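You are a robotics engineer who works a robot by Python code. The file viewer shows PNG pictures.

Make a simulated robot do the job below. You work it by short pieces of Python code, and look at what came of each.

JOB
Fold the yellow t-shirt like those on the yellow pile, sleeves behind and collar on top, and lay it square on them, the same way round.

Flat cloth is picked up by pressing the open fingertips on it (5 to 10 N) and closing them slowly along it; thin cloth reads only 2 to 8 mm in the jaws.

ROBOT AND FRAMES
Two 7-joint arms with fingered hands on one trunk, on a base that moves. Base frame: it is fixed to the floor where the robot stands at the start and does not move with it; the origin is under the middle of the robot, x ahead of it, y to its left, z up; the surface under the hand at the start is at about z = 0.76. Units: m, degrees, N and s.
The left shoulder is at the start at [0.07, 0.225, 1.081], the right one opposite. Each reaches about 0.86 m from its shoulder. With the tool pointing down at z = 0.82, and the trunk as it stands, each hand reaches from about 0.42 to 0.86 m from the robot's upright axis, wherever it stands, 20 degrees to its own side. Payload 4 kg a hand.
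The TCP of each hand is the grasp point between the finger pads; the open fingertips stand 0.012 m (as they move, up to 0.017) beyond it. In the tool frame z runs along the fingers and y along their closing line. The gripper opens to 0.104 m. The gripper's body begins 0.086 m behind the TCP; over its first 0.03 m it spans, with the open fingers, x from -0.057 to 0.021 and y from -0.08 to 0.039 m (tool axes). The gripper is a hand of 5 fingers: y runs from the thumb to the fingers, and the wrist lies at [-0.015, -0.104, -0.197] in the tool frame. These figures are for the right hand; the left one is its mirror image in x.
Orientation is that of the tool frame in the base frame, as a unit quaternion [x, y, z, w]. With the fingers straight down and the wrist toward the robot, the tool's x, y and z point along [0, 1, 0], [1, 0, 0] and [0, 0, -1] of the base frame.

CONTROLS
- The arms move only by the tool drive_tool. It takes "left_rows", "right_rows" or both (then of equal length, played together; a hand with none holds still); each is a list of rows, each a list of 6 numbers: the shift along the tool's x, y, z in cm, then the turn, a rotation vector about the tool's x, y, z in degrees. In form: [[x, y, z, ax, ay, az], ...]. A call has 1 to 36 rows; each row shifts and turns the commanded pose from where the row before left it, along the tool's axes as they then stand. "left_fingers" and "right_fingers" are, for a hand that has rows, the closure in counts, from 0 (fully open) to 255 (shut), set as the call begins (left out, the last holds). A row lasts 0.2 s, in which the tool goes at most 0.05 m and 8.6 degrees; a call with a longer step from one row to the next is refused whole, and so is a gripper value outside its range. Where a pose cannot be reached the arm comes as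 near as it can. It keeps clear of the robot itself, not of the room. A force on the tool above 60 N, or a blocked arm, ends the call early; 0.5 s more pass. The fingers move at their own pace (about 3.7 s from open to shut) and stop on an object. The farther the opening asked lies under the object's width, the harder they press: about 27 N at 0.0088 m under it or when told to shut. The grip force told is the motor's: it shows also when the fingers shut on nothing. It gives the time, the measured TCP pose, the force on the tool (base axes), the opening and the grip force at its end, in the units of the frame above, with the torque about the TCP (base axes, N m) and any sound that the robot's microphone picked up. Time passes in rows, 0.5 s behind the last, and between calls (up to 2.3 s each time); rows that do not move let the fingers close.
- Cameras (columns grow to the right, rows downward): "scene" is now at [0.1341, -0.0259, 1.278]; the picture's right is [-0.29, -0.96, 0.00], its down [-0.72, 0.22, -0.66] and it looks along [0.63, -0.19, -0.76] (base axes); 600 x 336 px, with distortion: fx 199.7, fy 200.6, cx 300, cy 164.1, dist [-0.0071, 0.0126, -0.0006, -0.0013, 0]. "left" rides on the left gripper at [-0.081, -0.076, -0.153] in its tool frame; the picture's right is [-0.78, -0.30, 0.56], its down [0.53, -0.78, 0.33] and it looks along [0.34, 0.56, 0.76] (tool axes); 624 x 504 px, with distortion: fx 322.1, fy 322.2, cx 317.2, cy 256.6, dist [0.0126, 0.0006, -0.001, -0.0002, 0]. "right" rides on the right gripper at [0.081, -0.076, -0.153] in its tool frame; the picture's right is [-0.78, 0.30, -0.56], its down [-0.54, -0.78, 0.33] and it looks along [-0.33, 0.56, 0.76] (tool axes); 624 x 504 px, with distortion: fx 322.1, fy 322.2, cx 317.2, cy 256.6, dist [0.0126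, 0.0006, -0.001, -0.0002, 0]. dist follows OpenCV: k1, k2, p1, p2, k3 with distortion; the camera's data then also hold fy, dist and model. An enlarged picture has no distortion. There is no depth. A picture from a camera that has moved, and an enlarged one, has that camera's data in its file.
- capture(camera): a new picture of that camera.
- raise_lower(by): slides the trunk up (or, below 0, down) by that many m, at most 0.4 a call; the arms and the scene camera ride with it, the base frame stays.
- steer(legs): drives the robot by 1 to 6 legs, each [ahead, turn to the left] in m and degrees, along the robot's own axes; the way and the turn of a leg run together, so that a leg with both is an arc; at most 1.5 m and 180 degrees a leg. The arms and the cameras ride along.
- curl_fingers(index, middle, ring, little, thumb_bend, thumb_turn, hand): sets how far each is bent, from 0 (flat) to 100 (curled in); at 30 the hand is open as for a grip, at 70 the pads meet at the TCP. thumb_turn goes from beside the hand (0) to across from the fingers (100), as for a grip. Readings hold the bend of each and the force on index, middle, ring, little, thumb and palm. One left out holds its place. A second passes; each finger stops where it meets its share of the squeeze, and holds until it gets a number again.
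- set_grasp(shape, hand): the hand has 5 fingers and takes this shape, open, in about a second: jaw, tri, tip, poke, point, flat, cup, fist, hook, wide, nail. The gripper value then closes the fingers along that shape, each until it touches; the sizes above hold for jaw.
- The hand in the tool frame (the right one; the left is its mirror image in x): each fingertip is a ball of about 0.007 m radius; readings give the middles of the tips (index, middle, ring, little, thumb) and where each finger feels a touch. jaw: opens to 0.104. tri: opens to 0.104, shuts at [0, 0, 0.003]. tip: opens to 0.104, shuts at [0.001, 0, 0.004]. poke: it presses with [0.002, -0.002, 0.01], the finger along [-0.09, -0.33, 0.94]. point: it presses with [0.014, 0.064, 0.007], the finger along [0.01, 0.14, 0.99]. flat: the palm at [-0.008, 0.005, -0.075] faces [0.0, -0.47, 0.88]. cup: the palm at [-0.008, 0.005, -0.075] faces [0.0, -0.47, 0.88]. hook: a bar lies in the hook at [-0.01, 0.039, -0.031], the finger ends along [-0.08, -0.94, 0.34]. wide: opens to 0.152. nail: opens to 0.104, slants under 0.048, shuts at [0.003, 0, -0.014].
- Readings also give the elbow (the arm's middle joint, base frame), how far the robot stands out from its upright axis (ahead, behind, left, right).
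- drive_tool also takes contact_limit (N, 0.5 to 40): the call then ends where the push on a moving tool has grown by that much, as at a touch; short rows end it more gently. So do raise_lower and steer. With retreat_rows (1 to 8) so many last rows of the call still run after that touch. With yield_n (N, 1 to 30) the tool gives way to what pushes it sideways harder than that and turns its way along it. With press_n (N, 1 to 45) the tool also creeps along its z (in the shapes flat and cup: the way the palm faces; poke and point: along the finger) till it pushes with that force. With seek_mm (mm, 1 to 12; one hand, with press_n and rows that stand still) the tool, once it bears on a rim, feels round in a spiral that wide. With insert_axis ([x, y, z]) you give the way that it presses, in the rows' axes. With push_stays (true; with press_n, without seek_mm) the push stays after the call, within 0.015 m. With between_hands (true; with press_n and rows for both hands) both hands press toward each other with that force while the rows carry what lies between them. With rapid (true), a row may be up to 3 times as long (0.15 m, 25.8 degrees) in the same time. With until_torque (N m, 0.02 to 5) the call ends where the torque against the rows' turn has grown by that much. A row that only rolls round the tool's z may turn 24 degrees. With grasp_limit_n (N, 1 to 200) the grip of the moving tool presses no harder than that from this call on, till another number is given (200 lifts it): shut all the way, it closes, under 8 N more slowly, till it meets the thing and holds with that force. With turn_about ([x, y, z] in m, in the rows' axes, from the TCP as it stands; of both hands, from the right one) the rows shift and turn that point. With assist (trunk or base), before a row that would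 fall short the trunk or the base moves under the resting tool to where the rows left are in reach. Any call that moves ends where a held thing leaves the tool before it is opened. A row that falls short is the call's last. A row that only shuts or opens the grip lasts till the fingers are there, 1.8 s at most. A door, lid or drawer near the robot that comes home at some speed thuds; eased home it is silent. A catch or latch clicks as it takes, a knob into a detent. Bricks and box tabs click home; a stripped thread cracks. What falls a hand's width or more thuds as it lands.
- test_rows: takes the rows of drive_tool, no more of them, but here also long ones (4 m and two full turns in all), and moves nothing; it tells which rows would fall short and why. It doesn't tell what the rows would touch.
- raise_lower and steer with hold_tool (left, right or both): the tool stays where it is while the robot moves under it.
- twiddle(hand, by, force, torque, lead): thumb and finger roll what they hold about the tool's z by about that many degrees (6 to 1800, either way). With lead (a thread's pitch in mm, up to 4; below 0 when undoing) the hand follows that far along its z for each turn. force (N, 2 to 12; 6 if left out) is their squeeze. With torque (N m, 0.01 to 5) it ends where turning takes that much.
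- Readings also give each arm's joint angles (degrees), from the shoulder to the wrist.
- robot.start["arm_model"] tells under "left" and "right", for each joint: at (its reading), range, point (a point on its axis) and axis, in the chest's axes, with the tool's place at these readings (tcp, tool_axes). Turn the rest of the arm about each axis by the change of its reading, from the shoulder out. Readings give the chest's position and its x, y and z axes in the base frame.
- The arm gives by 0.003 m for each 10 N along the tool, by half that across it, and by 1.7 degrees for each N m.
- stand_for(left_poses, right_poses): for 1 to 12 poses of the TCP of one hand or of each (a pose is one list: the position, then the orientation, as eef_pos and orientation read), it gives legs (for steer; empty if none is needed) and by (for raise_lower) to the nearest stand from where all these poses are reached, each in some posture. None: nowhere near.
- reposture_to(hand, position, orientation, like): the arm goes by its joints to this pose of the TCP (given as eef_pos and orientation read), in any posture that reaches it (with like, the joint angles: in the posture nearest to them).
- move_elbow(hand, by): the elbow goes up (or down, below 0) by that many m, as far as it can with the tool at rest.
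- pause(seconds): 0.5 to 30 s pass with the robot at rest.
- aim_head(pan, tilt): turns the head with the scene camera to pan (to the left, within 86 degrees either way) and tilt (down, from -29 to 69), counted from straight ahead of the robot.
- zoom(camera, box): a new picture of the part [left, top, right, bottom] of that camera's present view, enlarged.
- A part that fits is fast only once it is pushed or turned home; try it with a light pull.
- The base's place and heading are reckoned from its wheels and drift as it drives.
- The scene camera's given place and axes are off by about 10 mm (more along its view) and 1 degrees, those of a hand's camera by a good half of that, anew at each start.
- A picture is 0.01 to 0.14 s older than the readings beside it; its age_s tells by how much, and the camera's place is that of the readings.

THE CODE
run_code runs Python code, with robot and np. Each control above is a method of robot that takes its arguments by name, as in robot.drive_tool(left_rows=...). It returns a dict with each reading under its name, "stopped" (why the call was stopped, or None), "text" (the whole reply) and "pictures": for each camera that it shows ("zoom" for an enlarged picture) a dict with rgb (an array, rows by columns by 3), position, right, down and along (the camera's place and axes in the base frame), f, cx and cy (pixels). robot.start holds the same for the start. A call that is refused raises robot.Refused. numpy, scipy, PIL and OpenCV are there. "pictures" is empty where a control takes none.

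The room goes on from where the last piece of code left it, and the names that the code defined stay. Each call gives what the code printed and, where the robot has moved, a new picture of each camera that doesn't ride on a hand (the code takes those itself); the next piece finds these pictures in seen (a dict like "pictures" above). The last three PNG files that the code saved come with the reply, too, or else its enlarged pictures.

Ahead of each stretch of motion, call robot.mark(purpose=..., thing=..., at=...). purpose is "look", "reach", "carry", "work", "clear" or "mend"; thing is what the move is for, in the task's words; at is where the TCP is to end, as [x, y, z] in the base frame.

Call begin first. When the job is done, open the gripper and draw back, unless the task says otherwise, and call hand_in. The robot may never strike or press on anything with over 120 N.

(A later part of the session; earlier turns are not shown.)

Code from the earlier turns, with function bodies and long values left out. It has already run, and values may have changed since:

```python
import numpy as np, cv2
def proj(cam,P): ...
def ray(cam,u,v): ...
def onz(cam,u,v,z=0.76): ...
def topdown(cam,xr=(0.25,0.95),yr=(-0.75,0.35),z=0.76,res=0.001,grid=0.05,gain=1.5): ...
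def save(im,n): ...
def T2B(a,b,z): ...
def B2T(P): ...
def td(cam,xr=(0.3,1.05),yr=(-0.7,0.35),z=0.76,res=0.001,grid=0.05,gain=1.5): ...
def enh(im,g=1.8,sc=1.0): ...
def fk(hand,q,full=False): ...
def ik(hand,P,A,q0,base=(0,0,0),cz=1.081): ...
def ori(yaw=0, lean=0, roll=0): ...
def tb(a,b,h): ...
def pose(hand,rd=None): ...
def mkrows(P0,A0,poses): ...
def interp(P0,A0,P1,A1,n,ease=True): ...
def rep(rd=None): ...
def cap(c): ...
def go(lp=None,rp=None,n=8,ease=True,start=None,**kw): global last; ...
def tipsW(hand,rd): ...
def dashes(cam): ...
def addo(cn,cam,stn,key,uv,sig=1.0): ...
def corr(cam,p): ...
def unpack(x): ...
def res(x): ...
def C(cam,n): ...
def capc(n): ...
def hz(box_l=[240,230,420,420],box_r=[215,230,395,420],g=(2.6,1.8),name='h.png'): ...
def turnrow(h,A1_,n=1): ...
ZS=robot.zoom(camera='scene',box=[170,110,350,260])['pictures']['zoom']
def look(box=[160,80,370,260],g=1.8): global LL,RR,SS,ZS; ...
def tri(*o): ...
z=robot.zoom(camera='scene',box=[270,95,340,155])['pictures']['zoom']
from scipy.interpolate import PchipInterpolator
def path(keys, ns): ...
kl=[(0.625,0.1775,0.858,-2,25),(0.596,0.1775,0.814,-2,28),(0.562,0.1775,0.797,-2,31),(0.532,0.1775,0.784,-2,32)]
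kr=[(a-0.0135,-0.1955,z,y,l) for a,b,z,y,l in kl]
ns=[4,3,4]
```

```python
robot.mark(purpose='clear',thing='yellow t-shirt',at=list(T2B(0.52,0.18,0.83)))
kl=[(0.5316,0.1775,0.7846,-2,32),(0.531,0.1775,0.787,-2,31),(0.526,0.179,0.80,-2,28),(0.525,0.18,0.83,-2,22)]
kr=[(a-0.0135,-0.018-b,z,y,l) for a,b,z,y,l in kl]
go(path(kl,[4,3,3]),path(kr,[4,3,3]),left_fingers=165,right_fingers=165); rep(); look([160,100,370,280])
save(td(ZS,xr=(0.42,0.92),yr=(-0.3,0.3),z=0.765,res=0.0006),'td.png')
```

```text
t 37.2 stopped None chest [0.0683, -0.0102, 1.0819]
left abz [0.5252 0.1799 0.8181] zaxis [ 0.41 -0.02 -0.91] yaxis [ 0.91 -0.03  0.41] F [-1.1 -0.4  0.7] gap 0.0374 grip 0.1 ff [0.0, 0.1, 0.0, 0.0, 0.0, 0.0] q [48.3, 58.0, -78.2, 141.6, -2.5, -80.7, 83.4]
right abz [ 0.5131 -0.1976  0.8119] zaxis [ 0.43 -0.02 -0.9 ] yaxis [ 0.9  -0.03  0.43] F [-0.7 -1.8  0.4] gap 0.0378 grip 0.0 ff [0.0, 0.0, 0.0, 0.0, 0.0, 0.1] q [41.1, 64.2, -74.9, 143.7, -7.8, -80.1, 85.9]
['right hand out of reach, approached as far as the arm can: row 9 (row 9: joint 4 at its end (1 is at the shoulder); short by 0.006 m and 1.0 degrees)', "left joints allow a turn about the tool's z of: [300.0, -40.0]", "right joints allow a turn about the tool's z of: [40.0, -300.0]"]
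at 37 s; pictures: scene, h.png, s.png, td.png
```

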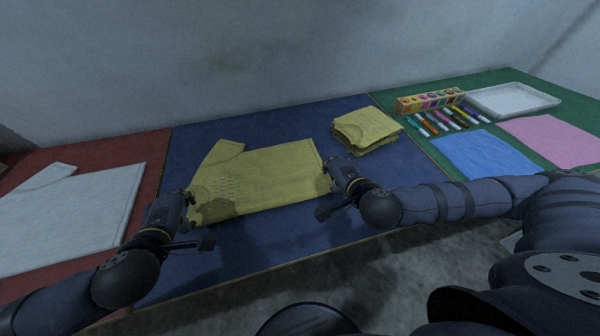

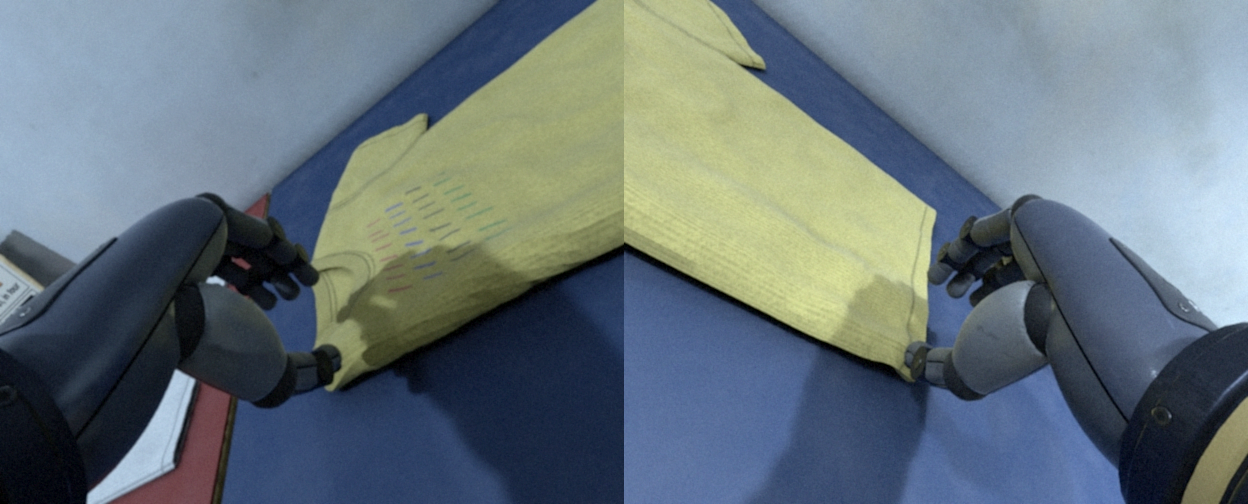

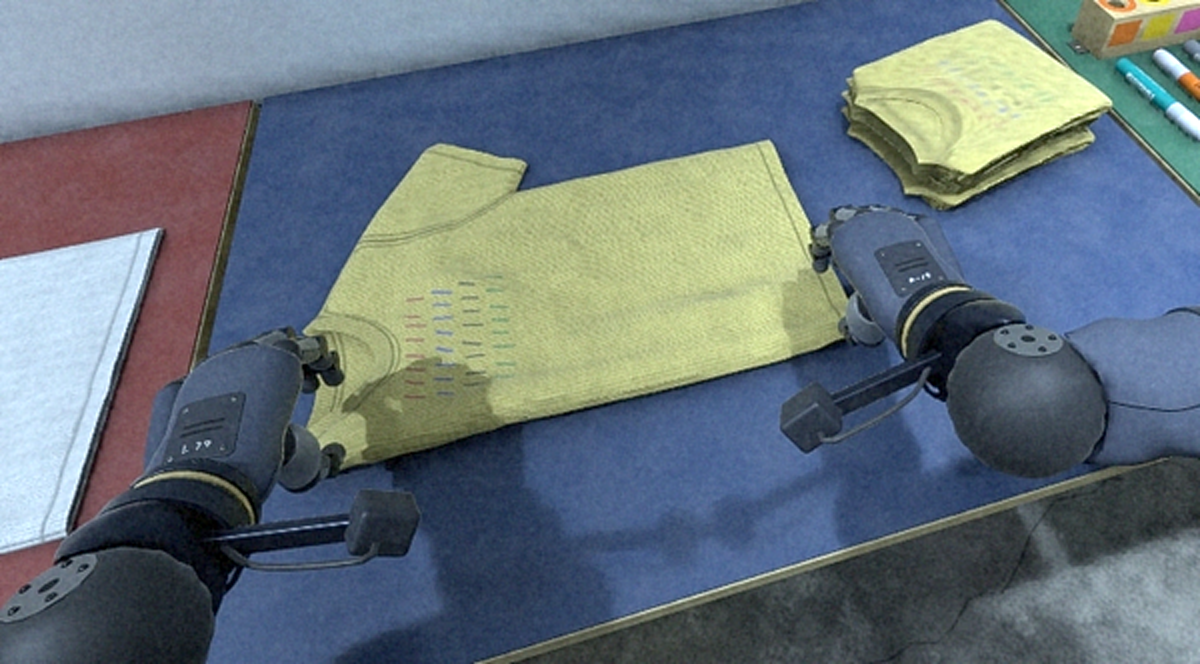

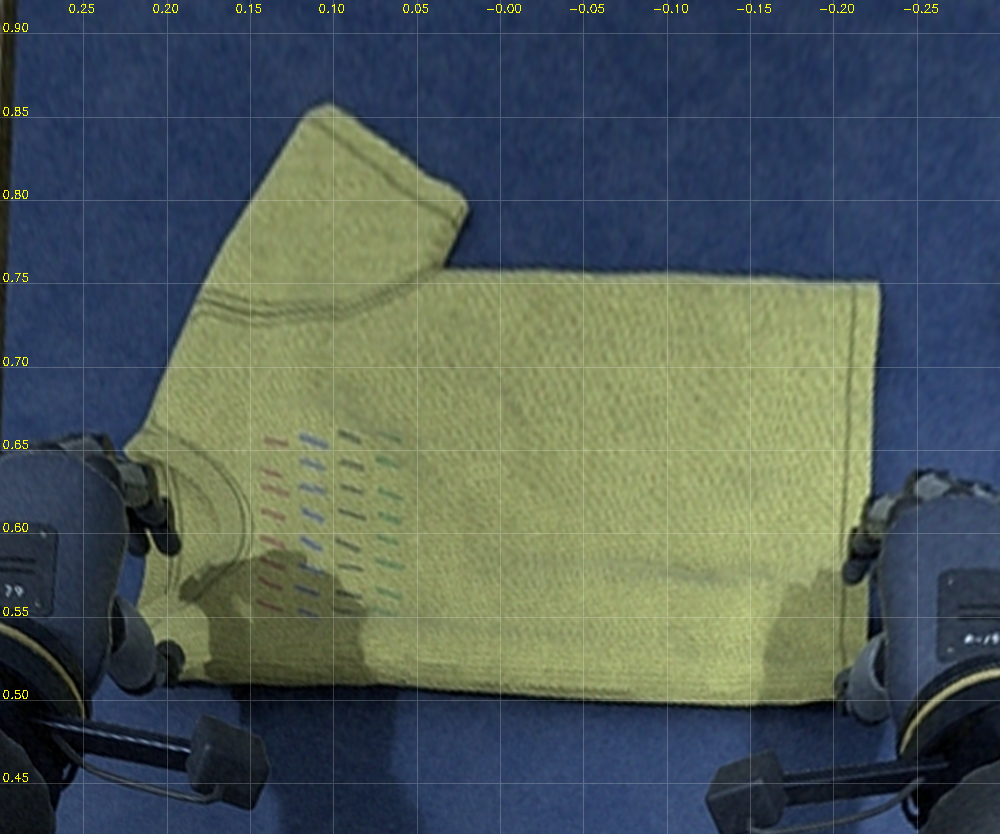

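```python
robot.mark(purpose='reach',thing='yellow t-shirt, far fold line',at=list(T2B(0.687,0.167,0.773)))
kl=[(0.5252,0.1799,0.8181,-2,24),(0.60,0.174,0.835,-2,12),(0.672,0.168,0.818,-2,2),(0.687,0.167,0.79,-2,-0.5)]
kr=[(0.5131,-0.1976,0.8119,-2,25.5),(0.588,-0.197,0.833,-2,12),(0.66,-0.197,0.818,-2,2),(0.675,-0.197,0.79,-2,-0.5)]
go(path(kl,[4,4,3]),path(kr,[4,4,3]),left_fingers=135,right_fingers=135); rep(); look([160,100,370,280])
save(np.hstack([td(LL,xr=(0.48,0.88),yr=(-0.0,0.28),gain=2,res=0.0005,z=0.764),td(RR,xr=(0.48,0.88),yr=(-0.3,0.0),res=0.0005,z=0.764)]),'td.png')
KL=[(0.663,0.167,0.775,-2,0),(0.637,0.168,0.83,-2,-2),(0.587,0.168,0.89,-2,-5),(0.537,0.168,0.921,-2,-8),(0.505,0.168,0.918,-2,-10),(0.503,0.168,0.901,-2,-11),(0.548,0.168,0.876,-2,-15),(0.585,0.168,0.846,-2,-19),(0.608,0.168,0.815,-2,-23),(0.64,0.168,0.798,-2,-26),(0.665,0.168,0.786,-2,-28)]
KR=[(a-0.012,-0.199,z,y,l) for a,b,z,y,l in KL]
NS=[3,3,3,2,2,3,3,3,2,3]
print(robot.test_rows(left_rows=mkrows(*pose('left'),path(KL,NS)),right_rows=mkrows(*pose('right'),path(KR,NS)))['text'])
```

```text
t 39.8 stopped None chest [0.0683, -0.0101, 1.0808]
left abz [0.6875 0.1678 0.7898] zaxis [-0.  0. -1.] yaxis [ 1.   -0.04 -0.  ] F [-1.2  0.6  0.3] gap 0.0478 grip 0.0 ff [0.0, 0.0, 0.0, 0.1, 0.0, 0.0] q [66.0, 38.4, -73.1, 95.9, 41.6, -71.2, 56.1]
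right abz [ 0.6746 -0.1966  0.7904] zaxis [-0.01  0.   -1.  ] yaxis [ 1.   -0.03 -0.01] F [-0.5 -3.   3.3] gap 0.0484 grip 0.0 ff [0.1, 0.1, 0.1, 0.0, 0.0, 0.0] q [61.5, 45.0, -67.5, 99.9, 41.4, -72.6, 55.4]
["left joints allow a turn about the tool's z of: [130.0, -130.0]", "right joints allow a turn about the tool's z of: [150.0, -150.0]"]
every row is in reach
left fingertips at the last pose, as now bent (base frame): [[0.707, -0.048, 0.768], [0.712, -0.032, 0.768], [0.72, -0.017, 0.771], [0.732, -0.005, 0.781], [0.657, -0.025, 0.799]]
right fingertips at the last pose, as now bent (base frame): [[0.593, -0.385, 0.767], [0.586, -0.401, 0.768], [0.583, -0.418, 0.771], [0.586, -0.433, 0.78], [0.538, -0.372, 0.798]]
at 40 s; pictures: scene, h.png, s.png, td.png
```

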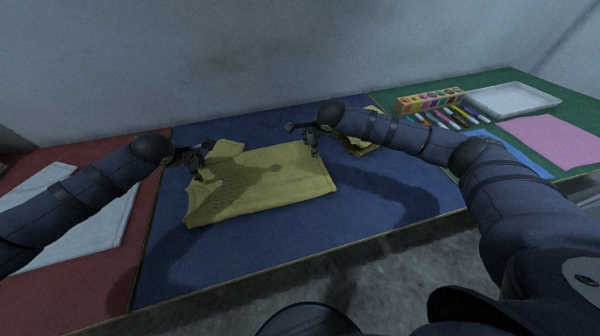

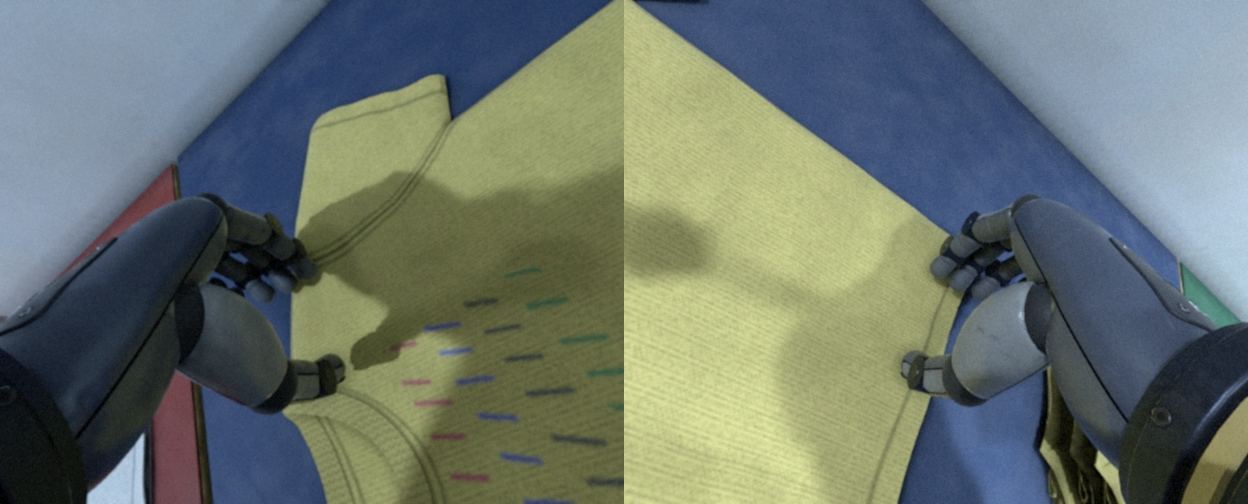

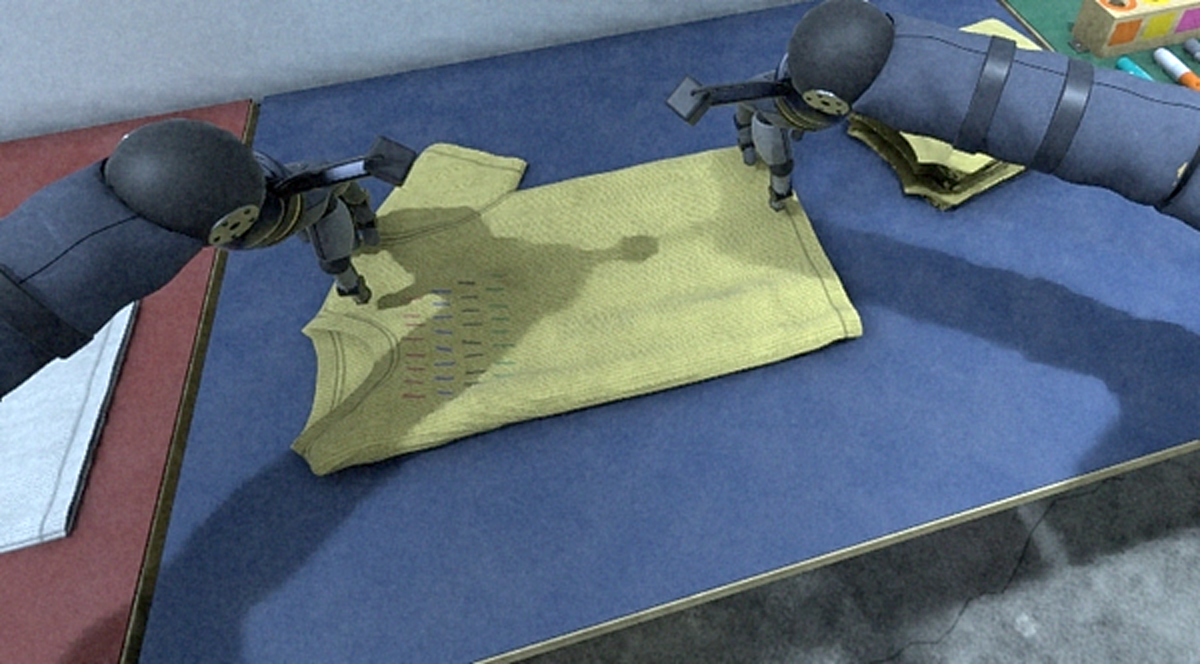

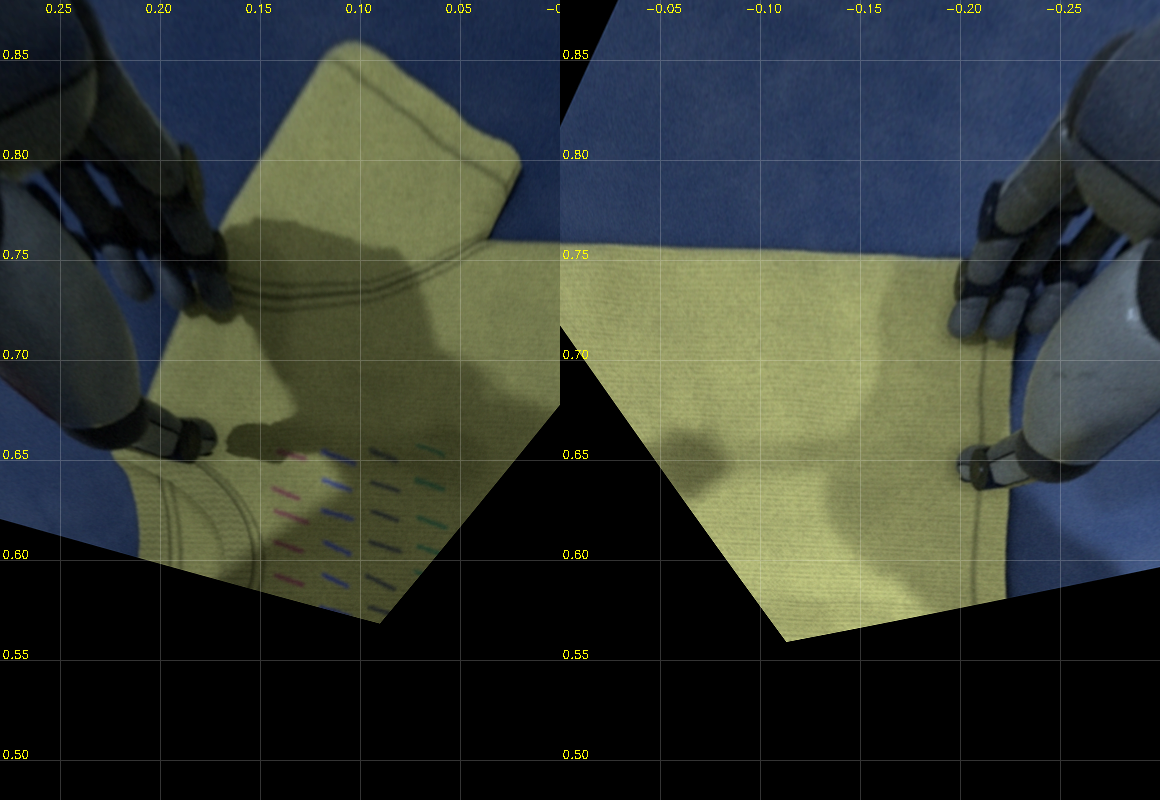

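```python
ZS_ref=ZS
A2=ori(-2,-0.3)
go((T2B(0.687,0.167,0.7745),A2),(T2B(0.675,-0.197,0.7745),A2),n=3)
last=robot.drive_tool(left_rows=[[0]*6]*5,right_rows=[[0]*6]*5,press_n=8.5)
rep()
for h in ('left','right'): print(h,B2T(np.array(last[h+'_torque'])).round(2))
ok=all(0.770<last[h+'_eef_pos'][2]<0.776 and last[h+'_wrist_force'][2]>5.5 for h in ('left','right'))
if ok:
    robot.mark(purpose='work',thing='yellow t-shirt, fold far side behind',at=list(T2B(0.665,0.168,0.786)))
    rows=[[0,-0.265,0,0,0,0]]*9+[[0]*6]*3
    last=robot.drive_tool(left_rows=rows,right_rows=rows,press_n=7,left_fingers=255,right_fingers=255)
    rep()
look([160,100,370,280])
save(np.vstack([td(ZS_ref,xr=(0.45,0.88),yr=(-0.3,0.3),z=0.765,res=0.0007),td(ZS,xr=(0.45,0.88),yr=(-0.3,0.3),z=0.765,res=0.0007)]),'td.png')
```

```text
t 42.3 stopped None chest [0.0666, -0.0096, 1.0809]
left abz [0.6871 0.1668 0.7725] zaxis [-0. -0. -1.] yaxis [ 1.   -0.03 -0.  ] F [0.  0.3 9.1] gap 0.0486 grip 0.1 ff [0.0, 0.1, 0.0, 0.1, 0.0, 0.0] q [64.1, 37.9, -73.4, 94.6, 39.8, -69.4, 56.8]
right abz [ 0.6754 -0.1964  0.773 ] zaxis [ 0.01  0.   -1.  ] yaxis [ 1.   -0.04  0.01] F [-0.4 -1.5  8.3] gap 0.0479 grip 0.1 ff [0.0, 0.0, 0.0, 0.1, 0.0, 0.1] q [59.4, 44.5, -68.0, 98.9, 38.6, -70.4, 56.5]
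["left joints allow a turn about the tool's z of: [130.0, -130.0]", "right joints allow a turn about the tool's z of: [150.0, -140.0]"]
left [0.02 0.24 0.19]
right [ 0.14 -0.05  0.12]
t 45.2 stopped None chest [0.0668, -0.0096, 1.0808]
left abz [0.6624 0.1665 0.7732] zaxis [-0. -0. -1.] yaxis [ 1.   -0.04 -0.  ] F [ 0.1 -0.7  6.8] gap 0.0 grip 26.9 ff [0.1, 0.0, 0.0, 0.0, 0.0, 0.0] q [62.7, 40.3, -73.2, 100.7, 38.6, -71.6, 59.5]
right abz [ 0.6515 -0.1962  0.7742] zaxis [ 0.  0. -1.] yaxis [ 1.   -0.04  0.  ] F [ 1.5 -1.8 10.2] gap 0.0 grip 26.8 ff [0.0, 0.0, 0.0, 0.0, 0.0, 0.0] q [57.9, 47.0, -67.7, 104.5, 37.7, -72.5, 59.0]
["left joints allow a turn about the tool's z of: [160.0, -140.0]", "right joints allow a turn about the tool's z of: [130.0, -200.0]"]
at 45 s; pictures: scene, h.png, s.png, td.png
```

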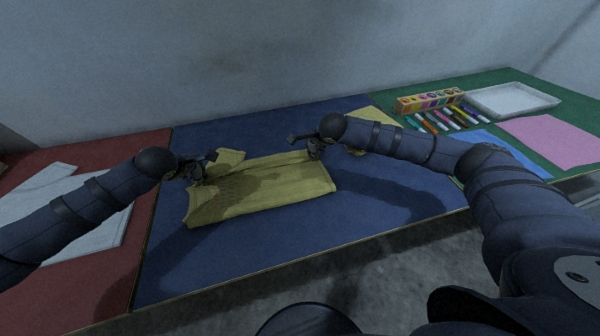

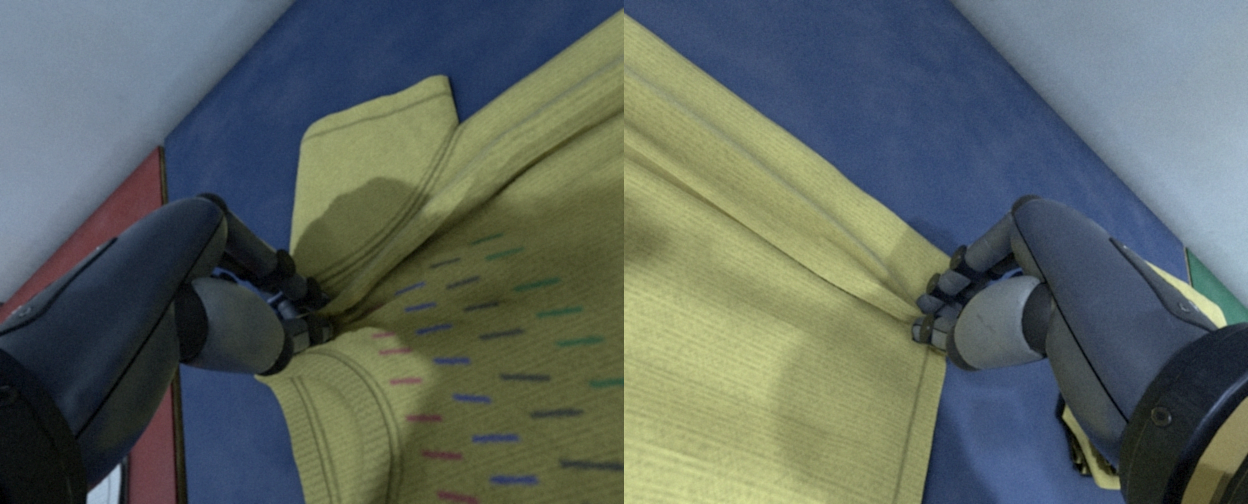

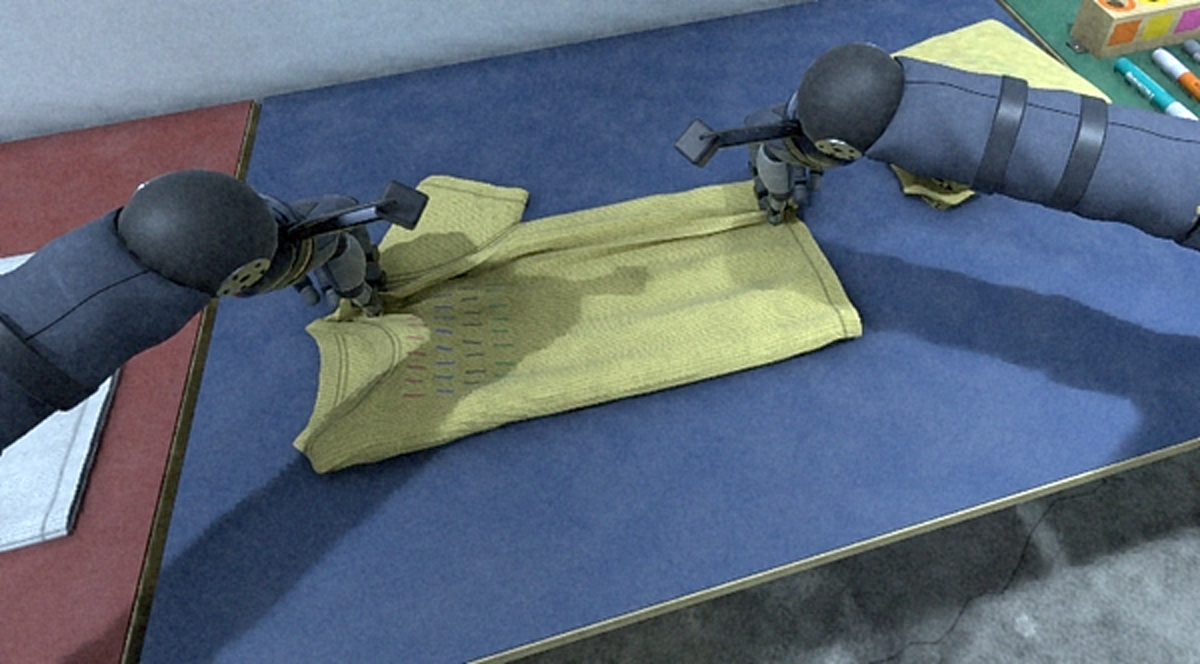

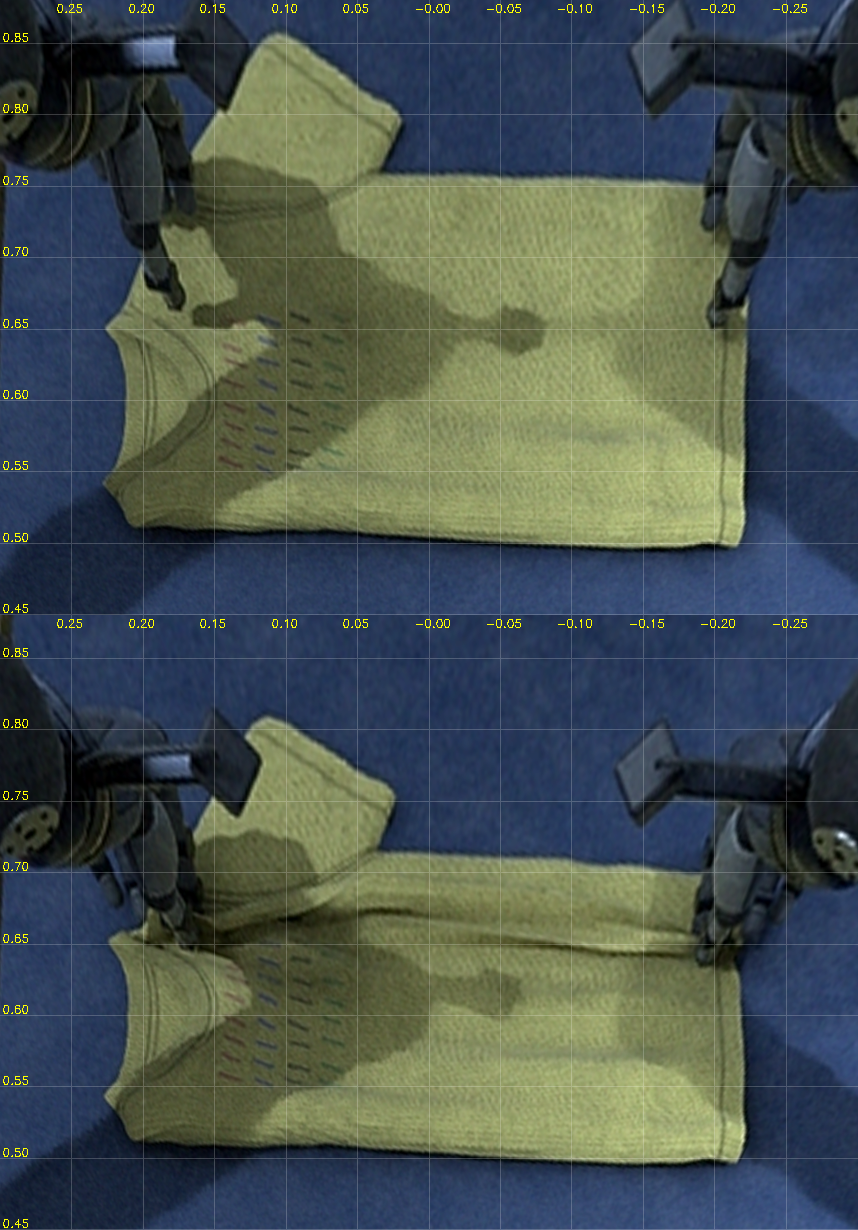

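```python
kl=[(0.6624,0.1665,0.7732,-2,0),(0.637,0.1675,0.83,-2,-2),(0.588,0.1675,0.888,-2,-5),(0.537,0.1675,0.92,-2,-8)]
kr=[(0.6515,-0.1962,0.7742,-2,0),(0.626,-0.1985,0.826,-2,-2),(0.580,-0.1985,0.876,-2,-5),(0.532,-0.198,0.90,-2,-8)]
go(path(kl,[4,4,4]),path(kr,[4,4,4])); rep(); look([140,90,370,270])
```

```text
t 48.4 stopped None chest [0.0685, -0.01, 1.0807]
left abz [0.5378 0.1679 0.9168] zaxis [-0.15  0.   -0.99] yaxis [ 0.99 -0.03 -0.15] F [-0.6  1.6  0.1] gap 0.0 grip 27.0 ff [0.0, 0.0, 0.1, 0.0, 0.1, 0.0] q [74.8, 46.6, -62.8, 124.5, 62.7, -99.2, 66.9]
right abz [ 0.5316 -0.1978  0.8951] zaxis [-0.15  0.   -0.99] yaxis [ 0.99 -0.04 -0.15] F [-0.5 -0.1  0.5] gap 0.0 grip 26.9 ff [0.0, 0.0, 0.1, 0.1, 0.0, 0.0] q [68.0, 55.9, -59.3, 127.6, 60.6, -95.9, 64.7]
["left joints allow a turn about the tool's z of: [220.0, -130.0]", "right joints allow a turn about the tool's z of: [130.0, -220.0]"]
at 49 s; pictures: scene, h.png, s.png
```

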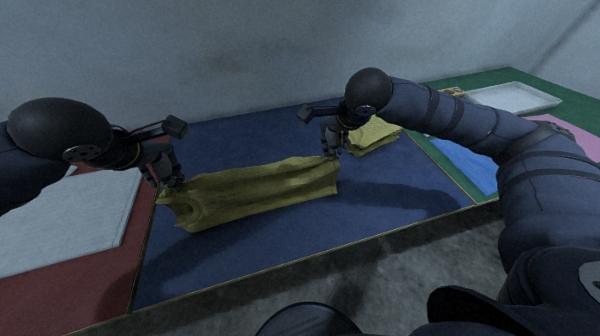

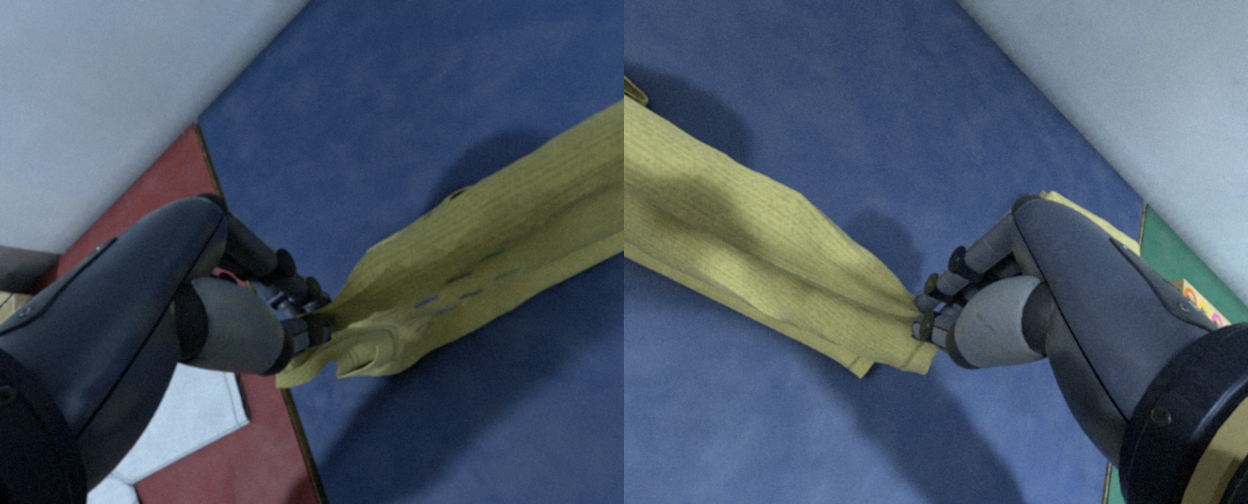

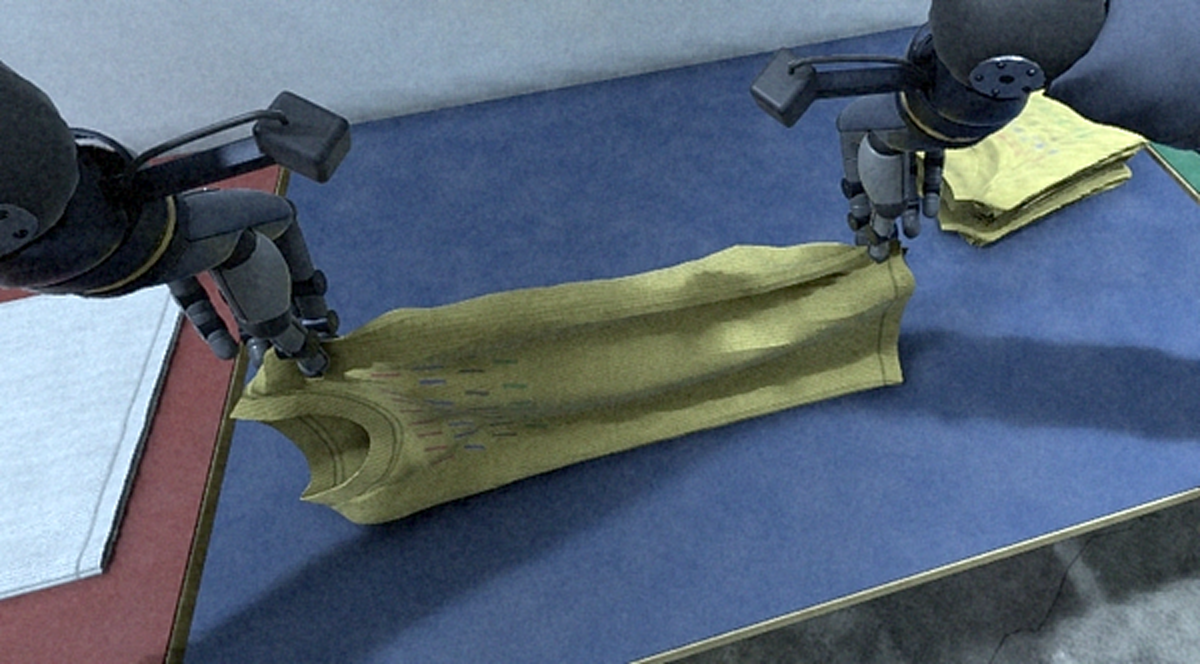

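```python
za=C(robot.zoom(camera='left',box=[340,110,600,290])['pictures']['zoom'],'left')
zb=C(robot.zoom(camera='right',box=[0,40,160,200])['pictures']['zoom'],'right')
save(np.hstack([enh(za['rgb'],2.6),enh(zb['rgb'],2.2)]),'h.png')
print(tri((LL,460,190),(RR,22,100)), tri((LL,460,190),(RR,10,82)))
print('near fold',B2T(onz(ZS,370/2,523/2,0.768)).round(3),B2T(onz(ZS,600/2,452/2,0.768)).round(3),B2T(onz(ZS,902/2,382/2,0.768)).round(3))
print('hem corner',tri((ZS,902/2,382/2),(RR,239,377)))
print('collar near',tri((ZS,301/2,497/2),(LL,337,377)))
save(td(ZS,xr=(0.42,0.85),yr=(-0.3,0.3),z=0.765,res=0.0006),'td.png')
```

```text
(array([0.616, 0.042, 0.752]), np.float64(0.0025)) (array([0.611, 0.044, 0.771]), np.float64(0.0009))
near fold [0.497 0.195 0.768] [0.501 0.029 0.768] [ 0.485 -0.213  0.768]
hem corner (array([ 0.488, -0.217,  0.762]), np.float64(0.001))
collar near (array([0.515, 0.228, 0.797]), np.float64(0.0001))
at 49 s; pictures: h.png, td.png
```

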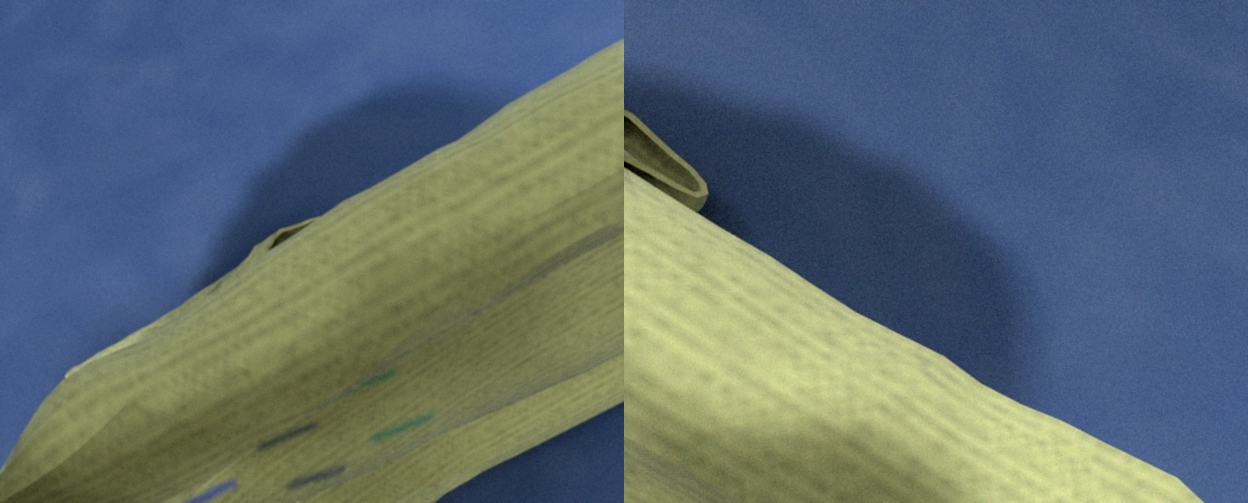

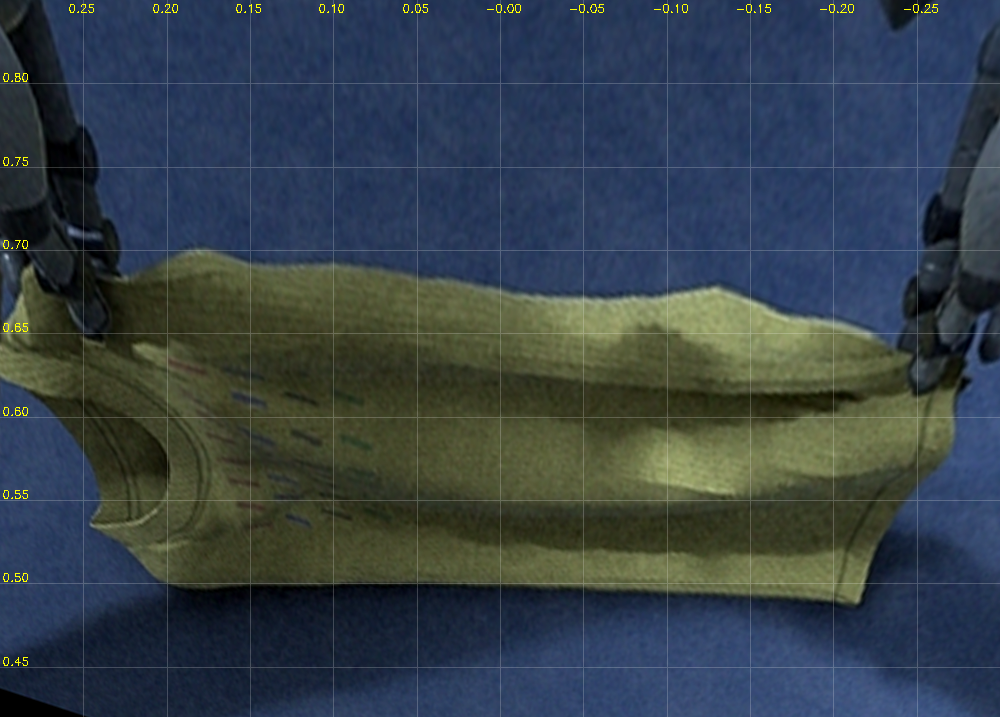

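```python
za=C(robot.zoom(camera='scene',box=[270,145,350,210])['pictures']['zoom'],'scene')
zb=C(robot.zoom(camera='right',box=[170,270,330,400])['pictures']['zoom'],'right')
zc=C(robot.zoom(camera='scene',box=[150,165,270,240])['pictures']['zoom'],'scene')
save(enh(za['rgb'],2.4,2),'a.png');save(enh(zb['rgb'],1.8,1.8),'b.png');save(enh(zc['rgb'],2.6,2),'c.png')
```

```text
at 49 s; pictures: a.png, b.png, c.png
```

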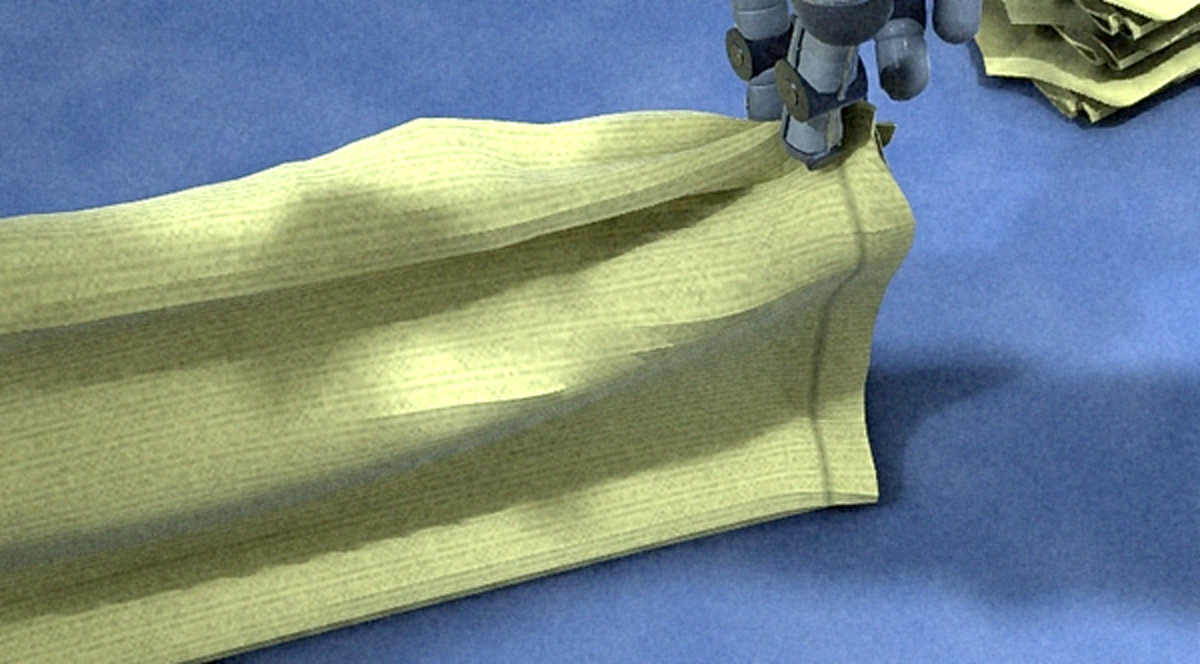

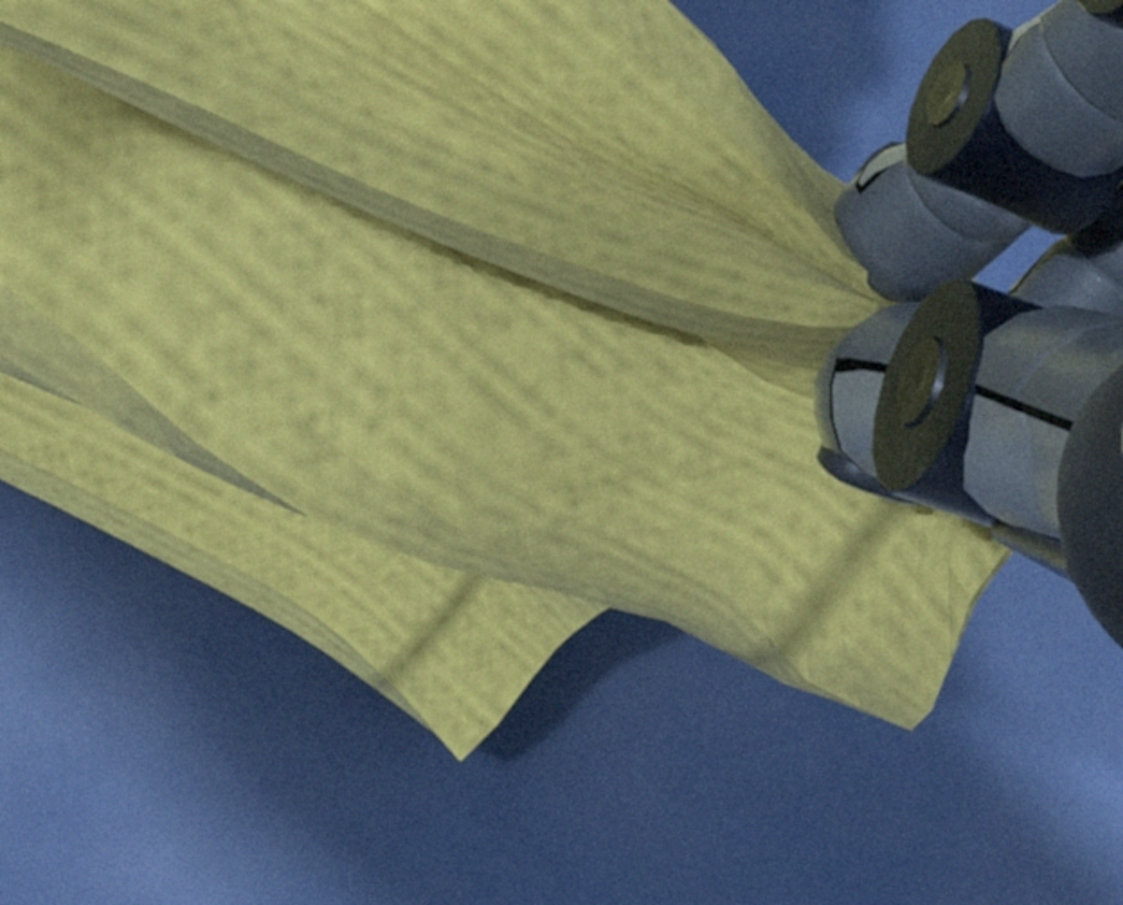

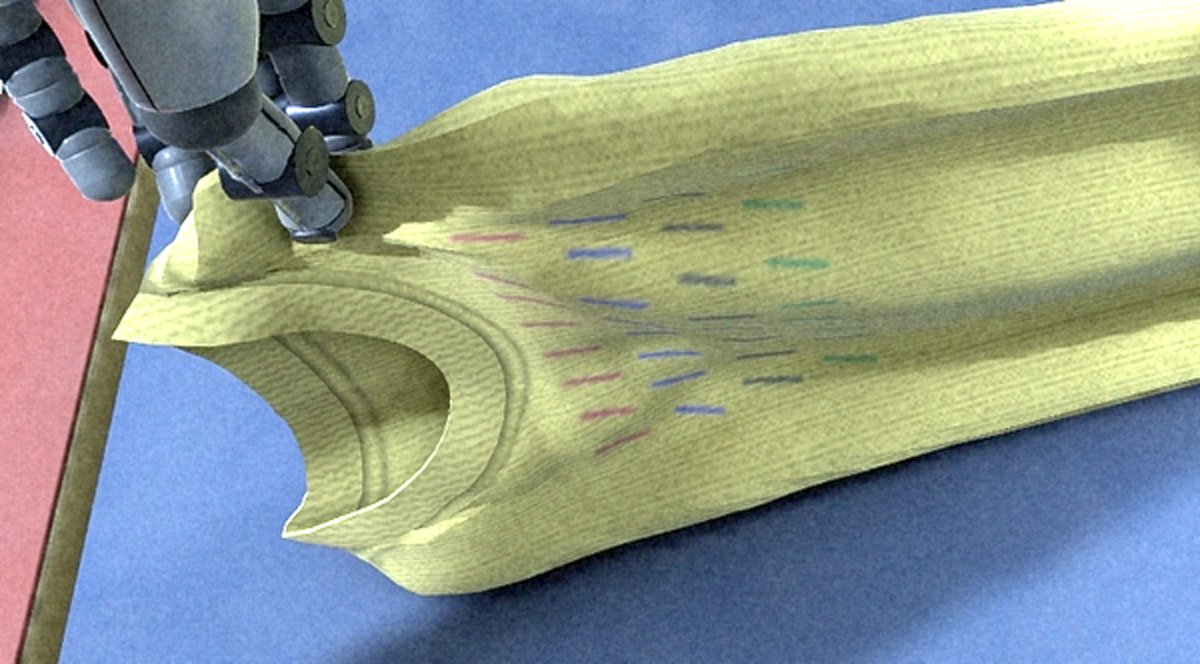

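```python
for uv in [(345,285),(370,248),(410,222),(440,203),(460,190),(520,160)]: print(uv,B2T(onz(LL,*uv,0.765)).round(3))
print(B2T(LL['position']),B2T(RR['position']))
save(np.hstack([td(LL,xr=(0.45,0.8),yr=(-0.05,0.25),gain=2.4,res=0.0005,z=0.765),td(RR,xr=(0.45,0.8),yr=(-0.2,0.1),res=0.0005,z=0.765,gain=2)]),'td.png')
```

```text
(345, 285) [0.598 0.191 0.765]
(370, 248) [0.617 0.147 0.765]
(410, 222) [0.615 0.098 0.765]
(440, 203) [0.613 0.065 0.765]
(460, 190) [0.613 0.044 0.765]
(520, 160) [ 0.604 -0.009  0.765]
[0.47854657 0.08706246 1.07920996] [ 0.47894507 -0.1178312   1.06315209]
at 49 s; pictures: td.png
```

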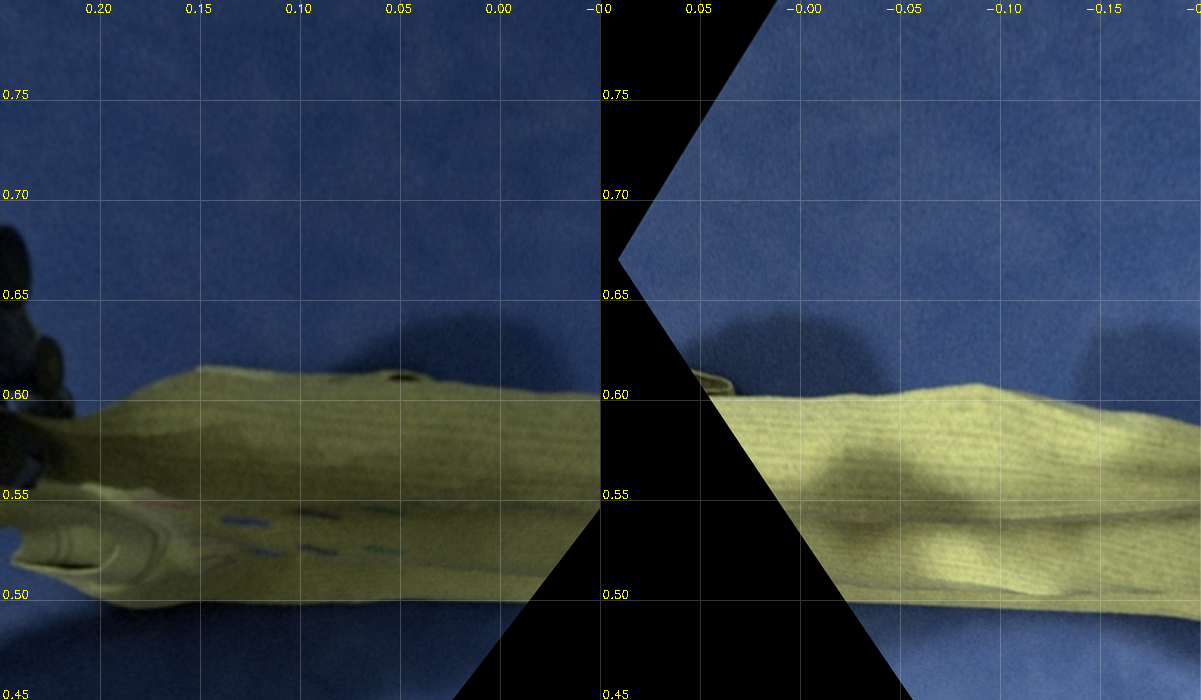

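```python
kl=[(0.5378,0.1679,0.9168,-2,-8),(0.52,0.168,0.924,-2,-14),(0.503,0.168,0.922,-2,-19)]
kr=[(0.5316,-0.1978,0.8951,-2,-8),(0.518,-0.198,0.903,-2,-14),(0.505,-0.198,0.903,-2,-19)]
t=robot.test_rows(left_rows=mkrows(*pose('left'),path(kl,[2,3])),right_rows=mkrows(*pose('right'),path(kr,[2,3])))['text']; print(t)
if t.startswith('every'):
    go(path(kl,[2,3]),path(kr,[2,3])); rep(); look([140,90,370,270])
    save(np.hstack([td(LL,xr=(0.42,0.75),yr=(-0.05,0.25),gain=2.4,res=0.0005,z=0.765),td(RR,xr=(0.42,0.75),yr=(-0.25,0.1),res=0.0005,z=0.765,gain=2)]),'td.png')
```

```text
every row is in reach
left fingertips at the last pose, as now bent (base frame): [[0.531, 0.005, 0.915], [0.538, 0.022, 0.916], [0.539, 0.039, 0.922], [0.55, 0.051, 0.933], [0.521, 0.016, 0.922]]
right fingertips at the last pose, as now bent (base frame): [[0.43, -0.332, 0.897], [0.421, -0.349, 0.898], [0.416, -0.365, 0.903], [0.417, -0.38, 0.914], [0.415, -0.333, 0.903]]
t 50.3 stopped None chest [0.0686, -0.0102, 1.0817]
left abz [0.5034 0.1681 0.9222] zaxis [-0.32  0.02 -0.95] yaxis [ 0.95 -0.03 -0.32] F [0.  0.6 0.2] gap 0.0 grip 27.1 ff [0.0, 0.0, 0.1, 0.0, 0.0, 0.0] q [79.4, 46.7, -65.4, 123.2, 75.3, -102.2, 68.5]
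right abz [ 0.506  -0.1983  0.9037] zaxis [-0.32  0.01 -0.95] yaxis [ 0.95 -0.03 -0.32] F [ 1.2 -1.7  0.6] gap 0.0 grip 26.4 ff [0.0, 0.0, 0.1, 0.0, 0.0, 0.0] q [70.0, 54.5, -57.7, 124.4, 72.0, -102.0, 64.0]
["left joints allow a turn about the tool's z of: [210.0, -140.0]", "right joints allow a turn about the tool's z of: [130.0, -210.0]"]
at 51 s; pictures: scene, h.png, s.png, td.png
```

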